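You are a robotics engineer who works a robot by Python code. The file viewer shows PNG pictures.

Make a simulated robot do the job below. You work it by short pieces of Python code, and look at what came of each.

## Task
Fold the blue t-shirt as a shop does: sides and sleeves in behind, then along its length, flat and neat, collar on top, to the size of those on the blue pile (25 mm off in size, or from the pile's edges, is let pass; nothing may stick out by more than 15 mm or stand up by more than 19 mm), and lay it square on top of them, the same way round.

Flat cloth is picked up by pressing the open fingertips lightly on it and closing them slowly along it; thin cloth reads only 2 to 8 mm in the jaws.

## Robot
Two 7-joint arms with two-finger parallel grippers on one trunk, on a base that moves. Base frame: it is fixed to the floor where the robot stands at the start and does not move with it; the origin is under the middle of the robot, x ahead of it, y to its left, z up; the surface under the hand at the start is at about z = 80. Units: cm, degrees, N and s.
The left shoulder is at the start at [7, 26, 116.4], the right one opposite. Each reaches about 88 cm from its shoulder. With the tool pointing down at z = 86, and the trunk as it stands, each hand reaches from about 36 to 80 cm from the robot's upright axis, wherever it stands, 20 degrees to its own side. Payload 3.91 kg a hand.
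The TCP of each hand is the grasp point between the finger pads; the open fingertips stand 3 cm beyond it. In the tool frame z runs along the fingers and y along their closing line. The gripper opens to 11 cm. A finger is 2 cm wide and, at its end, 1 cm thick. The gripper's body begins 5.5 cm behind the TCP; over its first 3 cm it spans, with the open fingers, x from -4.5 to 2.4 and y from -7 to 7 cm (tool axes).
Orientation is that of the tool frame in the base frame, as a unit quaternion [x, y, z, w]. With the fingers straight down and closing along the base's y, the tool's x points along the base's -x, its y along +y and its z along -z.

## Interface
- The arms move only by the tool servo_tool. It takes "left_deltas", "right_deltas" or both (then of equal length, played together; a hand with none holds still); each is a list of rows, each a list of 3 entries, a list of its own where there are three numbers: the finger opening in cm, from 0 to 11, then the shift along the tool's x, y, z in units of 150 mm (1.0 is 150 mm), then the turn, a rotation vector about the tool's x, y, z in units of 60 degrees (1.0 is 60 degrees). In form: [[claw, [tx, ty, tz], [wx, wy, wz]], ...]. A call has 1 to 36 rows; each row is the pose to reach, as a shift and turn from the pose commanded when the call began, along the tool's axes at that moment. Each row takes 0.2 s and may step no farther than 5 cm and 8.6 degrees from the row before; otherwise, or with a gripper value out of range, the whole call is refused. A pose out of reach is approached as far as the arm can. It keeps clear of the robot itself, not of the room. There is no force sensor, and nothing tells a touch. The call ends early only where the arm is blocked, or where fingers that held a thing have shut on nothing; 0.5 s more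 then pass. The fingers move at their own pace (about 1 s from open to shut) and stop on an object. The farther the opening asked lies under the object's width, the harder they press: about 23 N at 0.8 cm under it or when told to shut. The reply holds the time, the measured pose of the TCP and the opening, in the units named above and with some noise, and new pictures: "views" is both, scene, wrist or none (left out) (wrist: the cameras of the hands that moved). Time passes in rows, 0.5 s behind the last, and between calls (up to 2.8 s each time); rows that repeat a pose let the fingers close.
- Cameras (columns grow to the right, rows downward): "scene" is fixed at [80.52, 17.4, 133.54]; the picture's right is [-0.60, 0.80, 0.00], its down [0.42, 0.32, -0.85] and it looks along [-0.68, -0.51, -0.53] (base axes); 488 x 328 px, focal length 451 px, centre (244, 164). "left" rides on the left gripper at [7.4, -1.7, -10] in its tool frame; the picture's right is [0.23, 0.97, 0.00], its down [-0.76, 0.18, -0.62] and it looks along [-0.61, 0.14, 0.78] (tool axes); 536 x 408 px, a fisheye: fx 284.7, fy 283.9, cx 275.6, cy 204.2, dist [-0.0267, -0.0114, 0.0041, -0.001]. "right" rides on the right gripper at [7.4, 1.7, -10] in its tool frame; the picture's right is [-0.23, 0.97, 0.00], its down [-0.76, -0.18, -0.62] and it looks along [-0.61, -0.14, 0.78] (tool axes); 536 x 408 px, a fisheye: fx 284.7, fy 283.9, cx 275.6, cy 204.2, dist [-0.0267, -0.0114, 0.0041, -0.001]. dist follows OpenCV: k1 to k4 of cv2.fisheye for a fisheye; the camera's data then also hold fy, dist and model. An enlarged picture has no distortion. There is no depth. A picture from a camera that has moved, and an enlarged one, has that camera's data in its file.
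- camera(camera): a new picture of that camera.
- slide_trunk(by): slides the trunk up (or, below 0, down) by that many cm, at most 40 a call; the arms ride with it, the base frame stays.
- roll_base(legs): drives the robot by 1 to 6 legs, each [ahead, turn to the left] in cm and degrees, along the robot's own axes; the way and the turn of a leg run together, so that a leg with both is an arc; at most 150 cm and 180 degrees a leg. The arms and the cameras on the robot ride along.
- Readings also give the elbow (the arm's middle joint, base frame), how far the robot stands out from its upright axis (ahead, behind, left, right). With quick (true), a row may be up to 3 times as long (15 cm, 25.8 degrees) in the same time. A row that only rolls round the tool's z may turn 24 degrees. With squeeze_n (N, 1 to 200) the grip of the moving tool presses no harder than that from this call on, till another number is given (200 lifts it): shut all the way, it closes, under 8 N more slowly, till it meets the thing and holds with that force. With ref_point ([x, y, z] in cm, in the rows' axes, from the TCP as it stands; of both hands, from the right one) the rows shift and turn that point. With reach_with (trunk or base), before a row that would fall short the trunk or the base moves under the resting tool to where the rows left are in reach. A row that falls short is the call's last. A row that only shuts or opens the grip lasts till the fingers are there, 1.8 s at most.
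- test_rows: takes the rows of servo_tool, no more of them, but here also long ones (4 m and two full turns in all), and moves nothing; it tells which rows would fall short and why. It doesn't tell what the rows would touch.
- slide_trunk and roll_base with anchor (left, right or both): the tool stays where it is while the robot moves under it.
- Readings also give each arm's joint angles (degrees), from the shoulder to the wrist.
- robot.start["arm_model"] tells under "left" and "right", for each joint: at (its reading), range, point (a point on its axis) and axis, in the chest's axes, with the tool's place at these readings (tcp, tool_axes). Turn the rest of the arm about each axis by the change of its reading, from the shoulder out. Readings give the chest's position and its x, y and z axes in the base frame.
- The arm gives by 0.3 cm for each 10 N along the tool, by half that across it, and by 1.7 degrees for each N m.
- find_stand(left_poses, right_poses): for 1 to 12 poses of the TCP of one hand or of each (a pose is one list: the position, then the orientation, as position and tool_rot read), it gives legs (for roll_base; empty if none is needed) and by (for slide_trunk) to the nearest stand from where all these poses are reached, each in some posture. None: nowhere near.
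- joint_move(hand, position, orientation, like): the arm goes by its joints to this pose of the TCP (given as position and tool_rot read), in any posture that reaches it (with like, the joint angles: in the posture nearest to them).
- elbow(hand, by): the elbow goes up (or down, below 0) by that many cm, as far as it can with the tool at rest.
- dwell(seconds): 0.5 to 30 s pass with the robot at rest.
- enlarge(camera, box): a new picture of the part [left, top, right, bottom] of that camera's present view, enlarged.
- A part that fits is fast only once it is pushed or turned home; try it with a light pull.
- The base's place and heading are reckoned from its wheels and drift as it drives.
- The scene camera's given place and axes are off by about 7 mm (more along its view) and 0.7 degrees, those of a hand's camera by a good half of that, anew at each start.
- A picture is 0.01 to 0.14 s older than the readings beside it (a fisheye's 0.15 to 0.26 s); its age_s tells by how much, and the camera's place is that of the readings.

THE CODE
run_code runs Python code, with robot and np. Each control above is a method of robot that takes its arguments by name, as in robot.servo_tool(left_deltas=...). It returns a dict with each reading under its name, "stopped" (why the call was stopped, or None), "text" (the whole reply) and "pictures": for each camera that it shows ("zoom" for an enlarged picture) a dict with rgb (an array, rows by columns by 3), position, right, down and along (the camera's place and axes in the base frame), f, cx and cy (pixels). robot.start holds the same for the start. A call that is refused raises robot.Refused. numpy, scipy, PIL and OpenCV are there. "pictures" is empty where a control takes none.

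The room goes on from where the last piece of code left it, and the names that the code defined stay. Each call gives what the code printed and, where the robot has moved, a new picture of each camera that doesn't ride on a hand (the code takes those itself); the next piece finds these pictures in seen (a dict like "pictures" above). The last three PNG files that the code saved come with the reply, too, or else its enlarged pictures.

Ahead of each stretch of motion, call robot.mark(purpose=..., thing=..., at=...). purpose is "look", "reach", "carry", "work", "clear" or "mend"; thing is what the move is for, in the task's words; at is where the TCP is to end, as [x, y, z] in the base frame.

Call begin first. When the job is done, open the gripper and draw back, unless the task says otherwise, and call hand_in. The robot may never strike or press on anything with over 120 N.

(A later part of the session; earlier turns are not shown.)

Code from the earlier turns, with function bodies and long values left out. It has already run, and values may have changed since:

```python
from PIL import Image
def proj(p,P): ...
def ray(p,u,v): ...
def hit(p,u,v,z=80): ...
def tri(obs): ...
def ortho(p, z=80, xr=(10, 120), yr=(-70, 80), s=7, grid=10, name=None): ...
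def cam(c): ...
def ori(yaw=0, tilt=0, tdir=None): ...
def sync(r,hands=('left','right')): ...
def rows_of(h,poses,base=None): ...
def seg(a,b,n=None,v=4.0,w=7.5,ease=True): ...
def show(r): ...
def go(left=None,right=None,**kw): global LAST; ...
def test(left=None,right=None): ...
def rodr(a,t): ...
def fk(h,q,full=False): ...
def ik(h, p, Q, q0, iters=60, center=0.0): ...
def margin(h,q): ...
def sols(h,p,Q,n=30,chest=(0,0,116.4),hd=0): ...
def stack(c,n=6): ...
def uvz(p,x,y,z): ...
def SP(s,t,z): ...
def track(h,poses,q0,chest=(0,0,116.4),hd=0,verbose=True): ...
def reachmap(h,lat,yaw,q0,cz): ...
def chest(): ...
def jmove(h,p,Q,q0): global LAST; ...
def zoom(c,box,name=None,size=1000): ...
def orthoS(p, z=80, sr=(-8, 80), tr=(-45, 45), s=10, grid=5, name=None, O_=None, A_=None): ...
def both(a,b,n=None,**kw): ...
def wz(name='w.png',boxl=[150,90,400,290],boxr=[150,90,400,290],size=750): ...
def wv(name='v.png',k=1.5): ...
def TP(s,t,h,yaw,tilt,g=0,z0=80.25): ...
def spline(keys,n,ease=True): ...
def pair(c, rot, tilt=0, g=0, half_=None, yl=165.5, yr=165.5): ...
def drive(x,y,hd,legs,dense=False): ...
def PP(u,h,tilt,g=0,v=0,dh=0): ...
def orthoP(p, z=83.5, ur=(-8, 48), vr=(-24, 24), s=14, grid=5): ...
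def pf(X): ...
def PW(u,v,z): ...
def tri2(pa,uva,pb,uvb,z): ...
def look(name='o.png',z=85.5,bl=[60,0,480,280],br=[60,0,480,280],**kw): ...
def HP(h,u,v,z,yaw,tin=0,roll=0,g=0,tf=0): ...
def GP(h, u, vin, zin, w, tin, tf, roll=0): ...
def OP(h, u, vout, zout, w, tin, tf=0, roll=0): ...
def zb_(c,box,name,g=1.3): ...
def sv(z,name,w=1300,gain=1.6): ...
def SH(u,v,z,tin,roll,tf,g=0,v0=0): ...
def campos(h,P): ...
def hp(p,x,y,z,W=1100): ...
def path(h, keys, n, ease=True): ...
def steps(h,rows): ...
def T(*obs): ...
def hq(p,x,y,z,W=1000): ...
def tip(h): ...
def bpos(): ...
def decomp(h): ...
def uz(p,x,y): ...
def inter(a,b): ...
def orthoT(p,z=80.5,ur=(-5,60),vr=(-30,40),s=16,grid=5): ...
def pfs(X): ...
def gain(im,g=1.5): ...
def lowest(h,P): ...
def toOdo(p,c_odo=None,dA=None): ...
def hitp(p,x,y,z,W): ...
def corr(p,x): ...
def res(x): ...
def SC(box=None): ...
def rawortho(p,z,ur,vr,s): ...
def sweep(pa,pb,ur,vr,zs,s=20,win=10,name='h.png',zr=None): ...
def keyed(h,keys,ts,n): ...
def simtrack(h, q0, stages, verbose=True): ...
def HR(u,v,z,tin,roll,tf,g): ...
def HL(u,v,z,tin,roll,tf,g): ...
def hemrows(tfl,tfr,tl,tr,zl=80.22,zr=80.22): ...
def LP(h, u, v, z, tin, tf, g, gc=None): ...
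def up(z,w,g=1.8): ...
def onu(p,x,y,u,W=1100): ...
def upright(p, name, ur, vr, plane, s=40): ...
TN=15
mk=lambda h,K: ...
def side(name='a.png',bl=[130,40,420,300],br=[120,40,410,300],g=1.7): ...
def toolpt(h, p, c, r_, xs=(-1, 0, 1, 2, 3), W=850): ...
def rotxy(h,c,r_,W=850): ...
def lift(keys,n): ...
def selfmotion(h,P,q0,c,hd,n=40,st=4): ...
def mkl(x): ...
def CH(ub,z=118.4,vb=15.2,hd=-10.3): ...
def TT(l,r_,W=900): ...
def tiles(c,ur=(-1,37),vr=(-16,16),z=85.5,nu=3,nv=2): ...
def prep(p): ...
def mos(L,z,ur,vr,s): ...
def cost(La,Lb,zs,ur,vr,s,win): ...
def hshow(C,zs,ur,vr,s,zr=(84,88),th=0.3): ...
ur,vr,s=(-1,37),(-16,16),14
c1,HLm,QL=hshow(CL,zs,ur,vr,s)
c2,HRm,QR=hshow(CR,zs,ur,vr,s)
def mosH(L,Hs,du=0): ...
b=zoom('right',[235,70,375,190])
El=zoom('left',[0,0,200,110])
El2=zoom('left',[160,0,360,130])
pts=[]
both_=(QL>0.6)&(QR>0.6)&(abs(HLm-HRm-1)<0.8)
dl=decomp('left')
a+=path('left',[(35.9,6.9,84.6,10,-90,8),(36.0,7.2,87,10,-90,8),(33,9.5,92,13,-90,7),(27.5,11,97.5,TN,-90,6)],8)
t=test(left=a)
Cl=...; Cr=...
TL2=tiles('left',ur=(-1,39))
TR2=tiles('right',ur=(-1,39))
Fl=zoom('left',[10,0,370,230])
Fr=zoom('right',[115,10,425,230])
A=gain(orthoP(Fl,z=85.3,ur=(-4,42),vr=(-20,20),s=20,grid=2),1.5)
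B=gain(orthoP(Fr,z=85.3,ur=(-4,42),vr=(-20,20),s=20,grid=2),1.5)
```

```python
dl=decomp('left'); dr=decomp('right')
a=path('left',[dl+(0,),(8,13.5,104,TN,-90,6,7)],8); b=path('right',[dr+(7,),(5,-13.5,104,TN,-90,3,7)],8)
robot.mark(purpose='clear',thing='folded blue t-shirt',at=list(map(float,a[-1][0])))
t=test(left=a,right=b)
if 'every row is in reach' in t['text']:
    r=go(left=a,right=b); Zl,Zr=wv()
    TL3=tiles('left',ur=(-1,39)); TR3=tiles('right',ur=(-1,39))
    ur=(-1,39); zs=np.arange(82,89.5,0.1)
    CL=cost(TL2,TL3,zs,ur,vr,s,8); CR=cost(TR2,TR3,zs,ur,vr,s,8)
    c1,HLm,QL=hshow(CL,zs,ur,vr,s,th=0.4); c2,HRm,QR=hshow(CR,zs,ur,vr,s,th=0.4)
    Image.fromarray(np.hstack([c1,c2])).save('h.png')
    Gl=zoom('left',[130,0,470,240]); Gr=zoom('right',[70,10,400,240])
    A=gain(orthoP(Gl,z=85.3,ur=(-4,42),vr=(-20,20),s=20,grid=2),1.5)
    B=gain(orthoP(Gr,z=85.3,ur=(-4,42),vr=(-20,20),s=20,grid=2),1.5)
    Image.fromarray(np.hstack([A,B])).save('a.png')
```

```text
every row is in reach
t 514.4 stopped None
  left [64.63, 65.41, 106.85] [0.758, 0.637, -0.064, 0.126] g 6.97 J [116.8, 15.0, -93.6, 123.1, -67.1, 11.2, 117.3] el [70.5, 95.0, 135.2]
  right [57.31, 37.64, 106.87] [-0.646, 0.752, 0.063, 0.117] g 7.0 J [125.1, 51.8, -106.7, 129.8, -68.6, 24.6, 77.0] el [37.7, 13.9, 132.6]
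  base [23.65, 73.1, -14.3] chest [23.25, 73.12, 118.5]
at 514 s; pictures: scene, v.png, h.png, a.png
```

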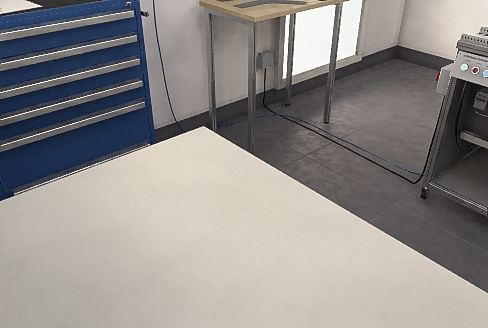

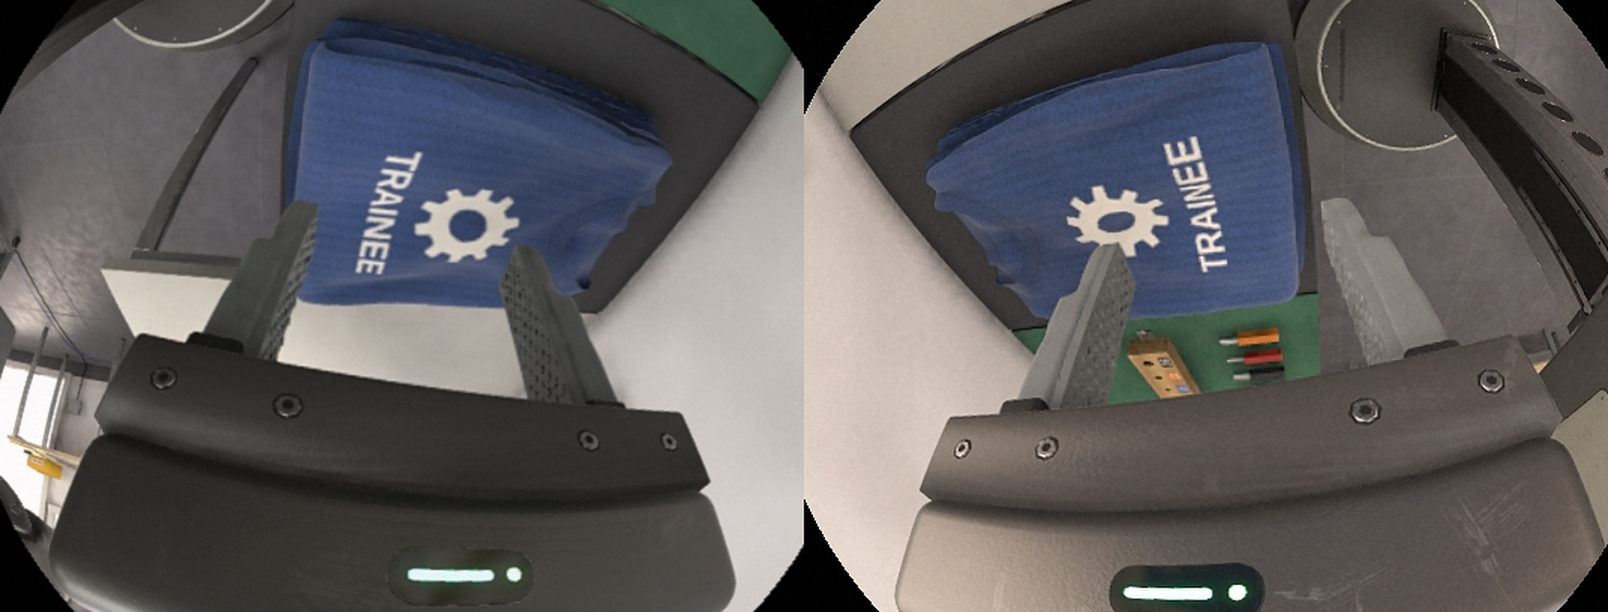

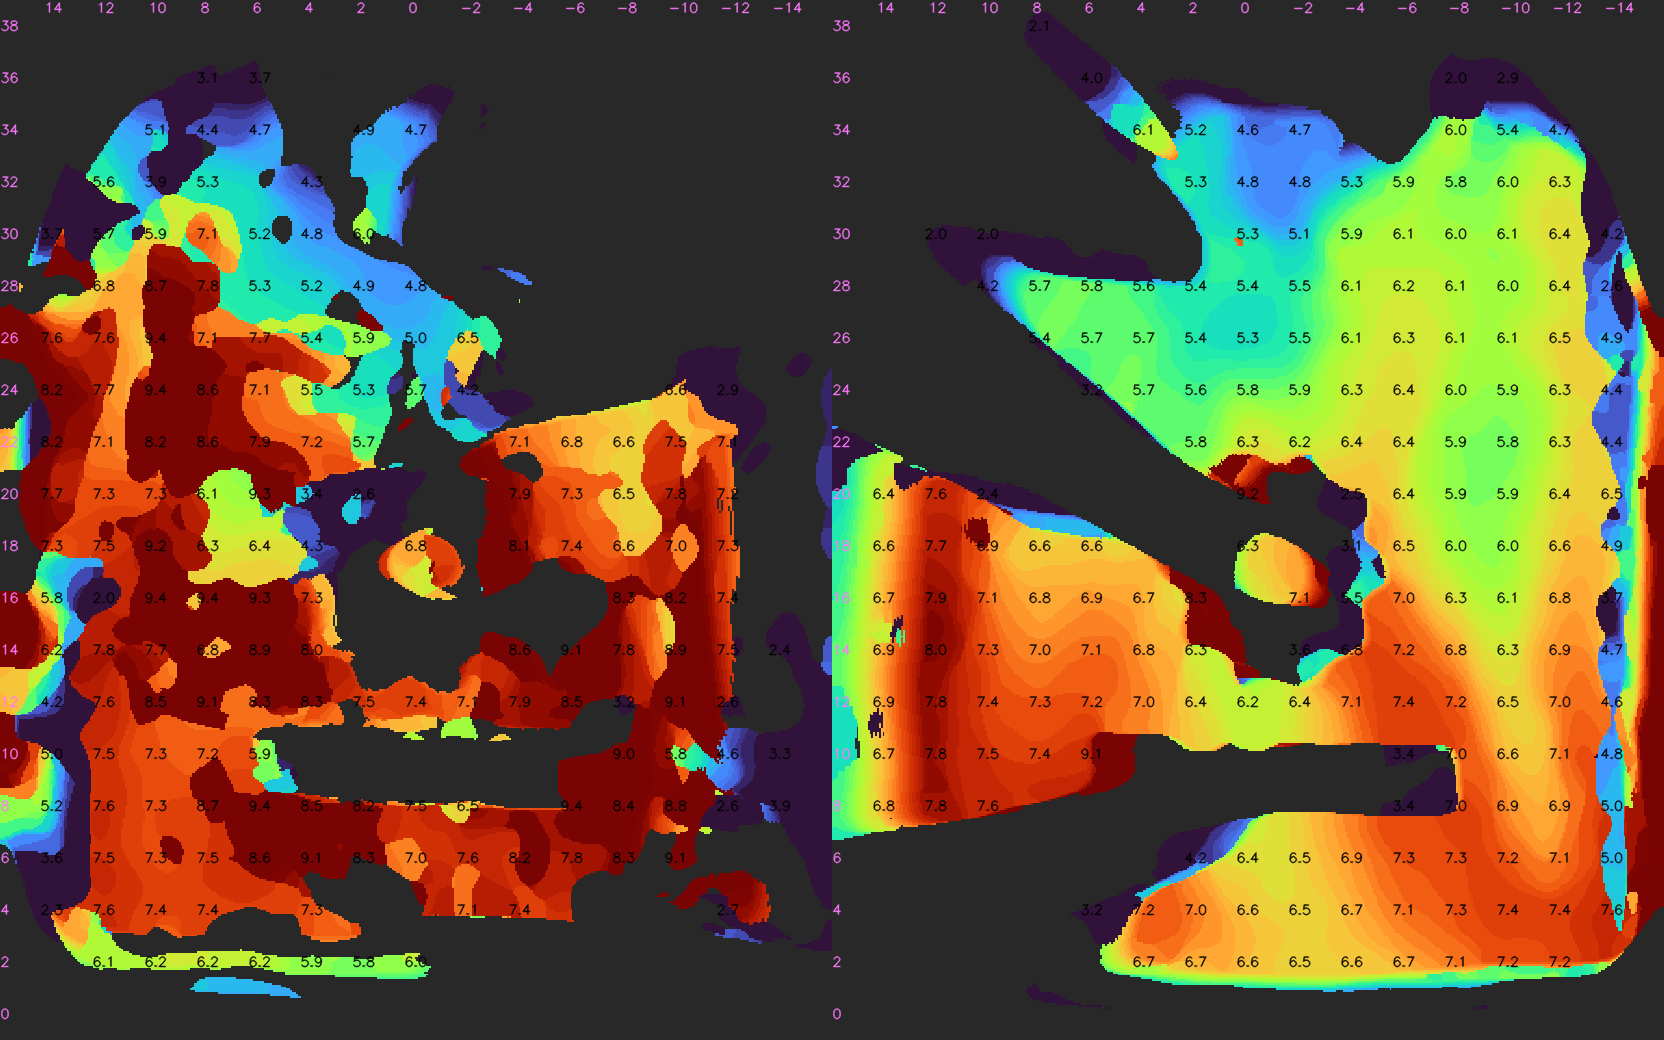

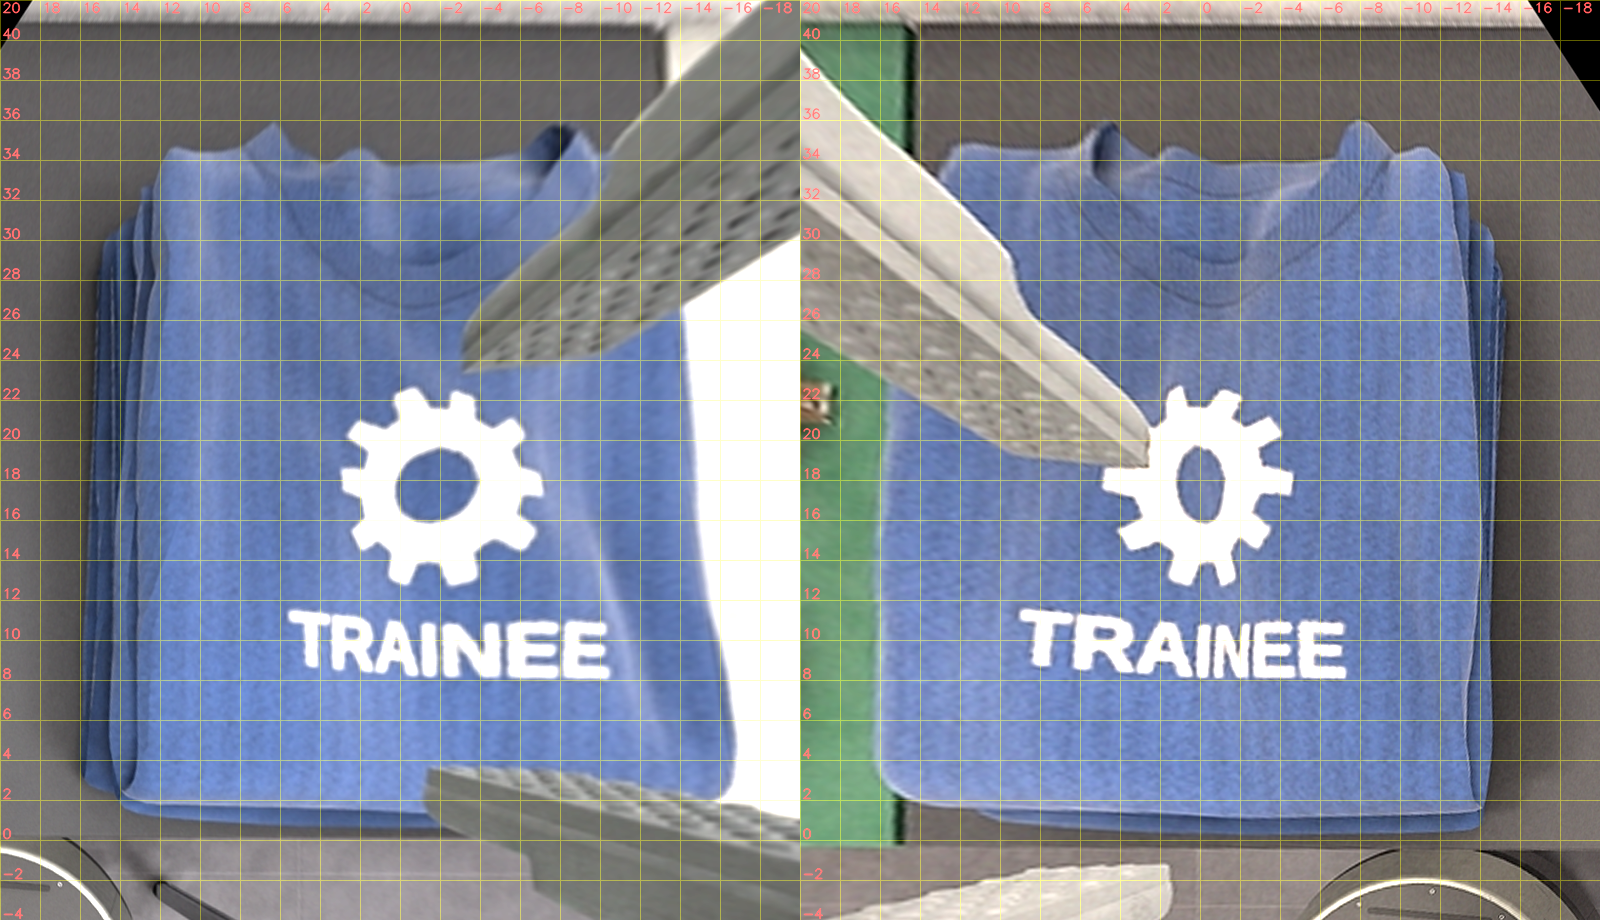

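```python
El=zoom('left',[195,0,365,110]); El2=zoom('left',[300,30,460,150]); Er=zoom('right',[170,15,335,110]); Er2=zoom('right',[70,40,230,150])
Image.fromarray(np.vstack([np.hstack([up(El,900,1.5),up(El2,900,1.5)])[150:700],np.hstack([up(Er2,900,1.5),up(Er,900,1.5)])[150:700]])).save('a.png')
ok=(QR>0.75)&(HRm>84.3)&(HRm<88.3)
print('right-cam map: median',np.median(HRm[ok]).round(2),'p90',np.percentile(HRm[ok],90).round(2),'p99',np.percentile(HRm[ok],99).round(2))
```

```text
right-cam map: median 86.5 p90 87.4 p99 87.9
at 514 s; pictures: a.png
```

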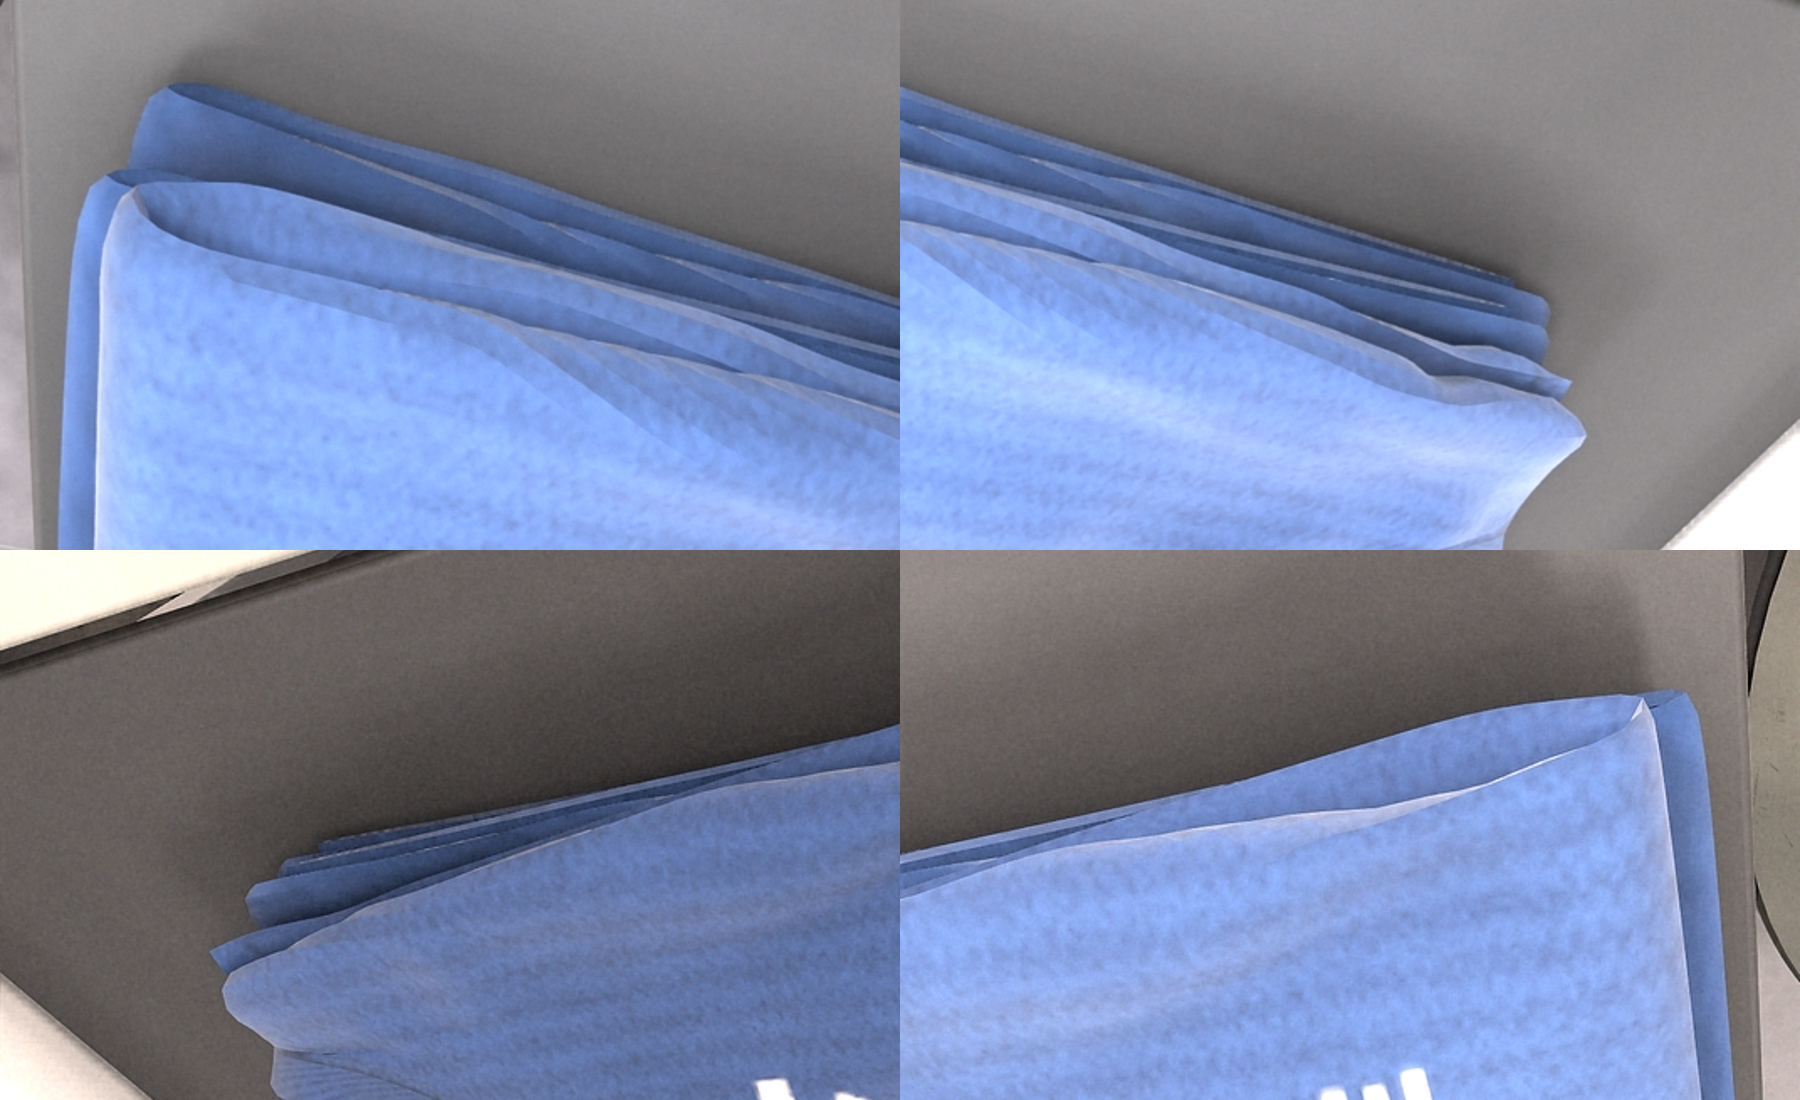

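Request:
hand_in()

```text
Handed in.
```

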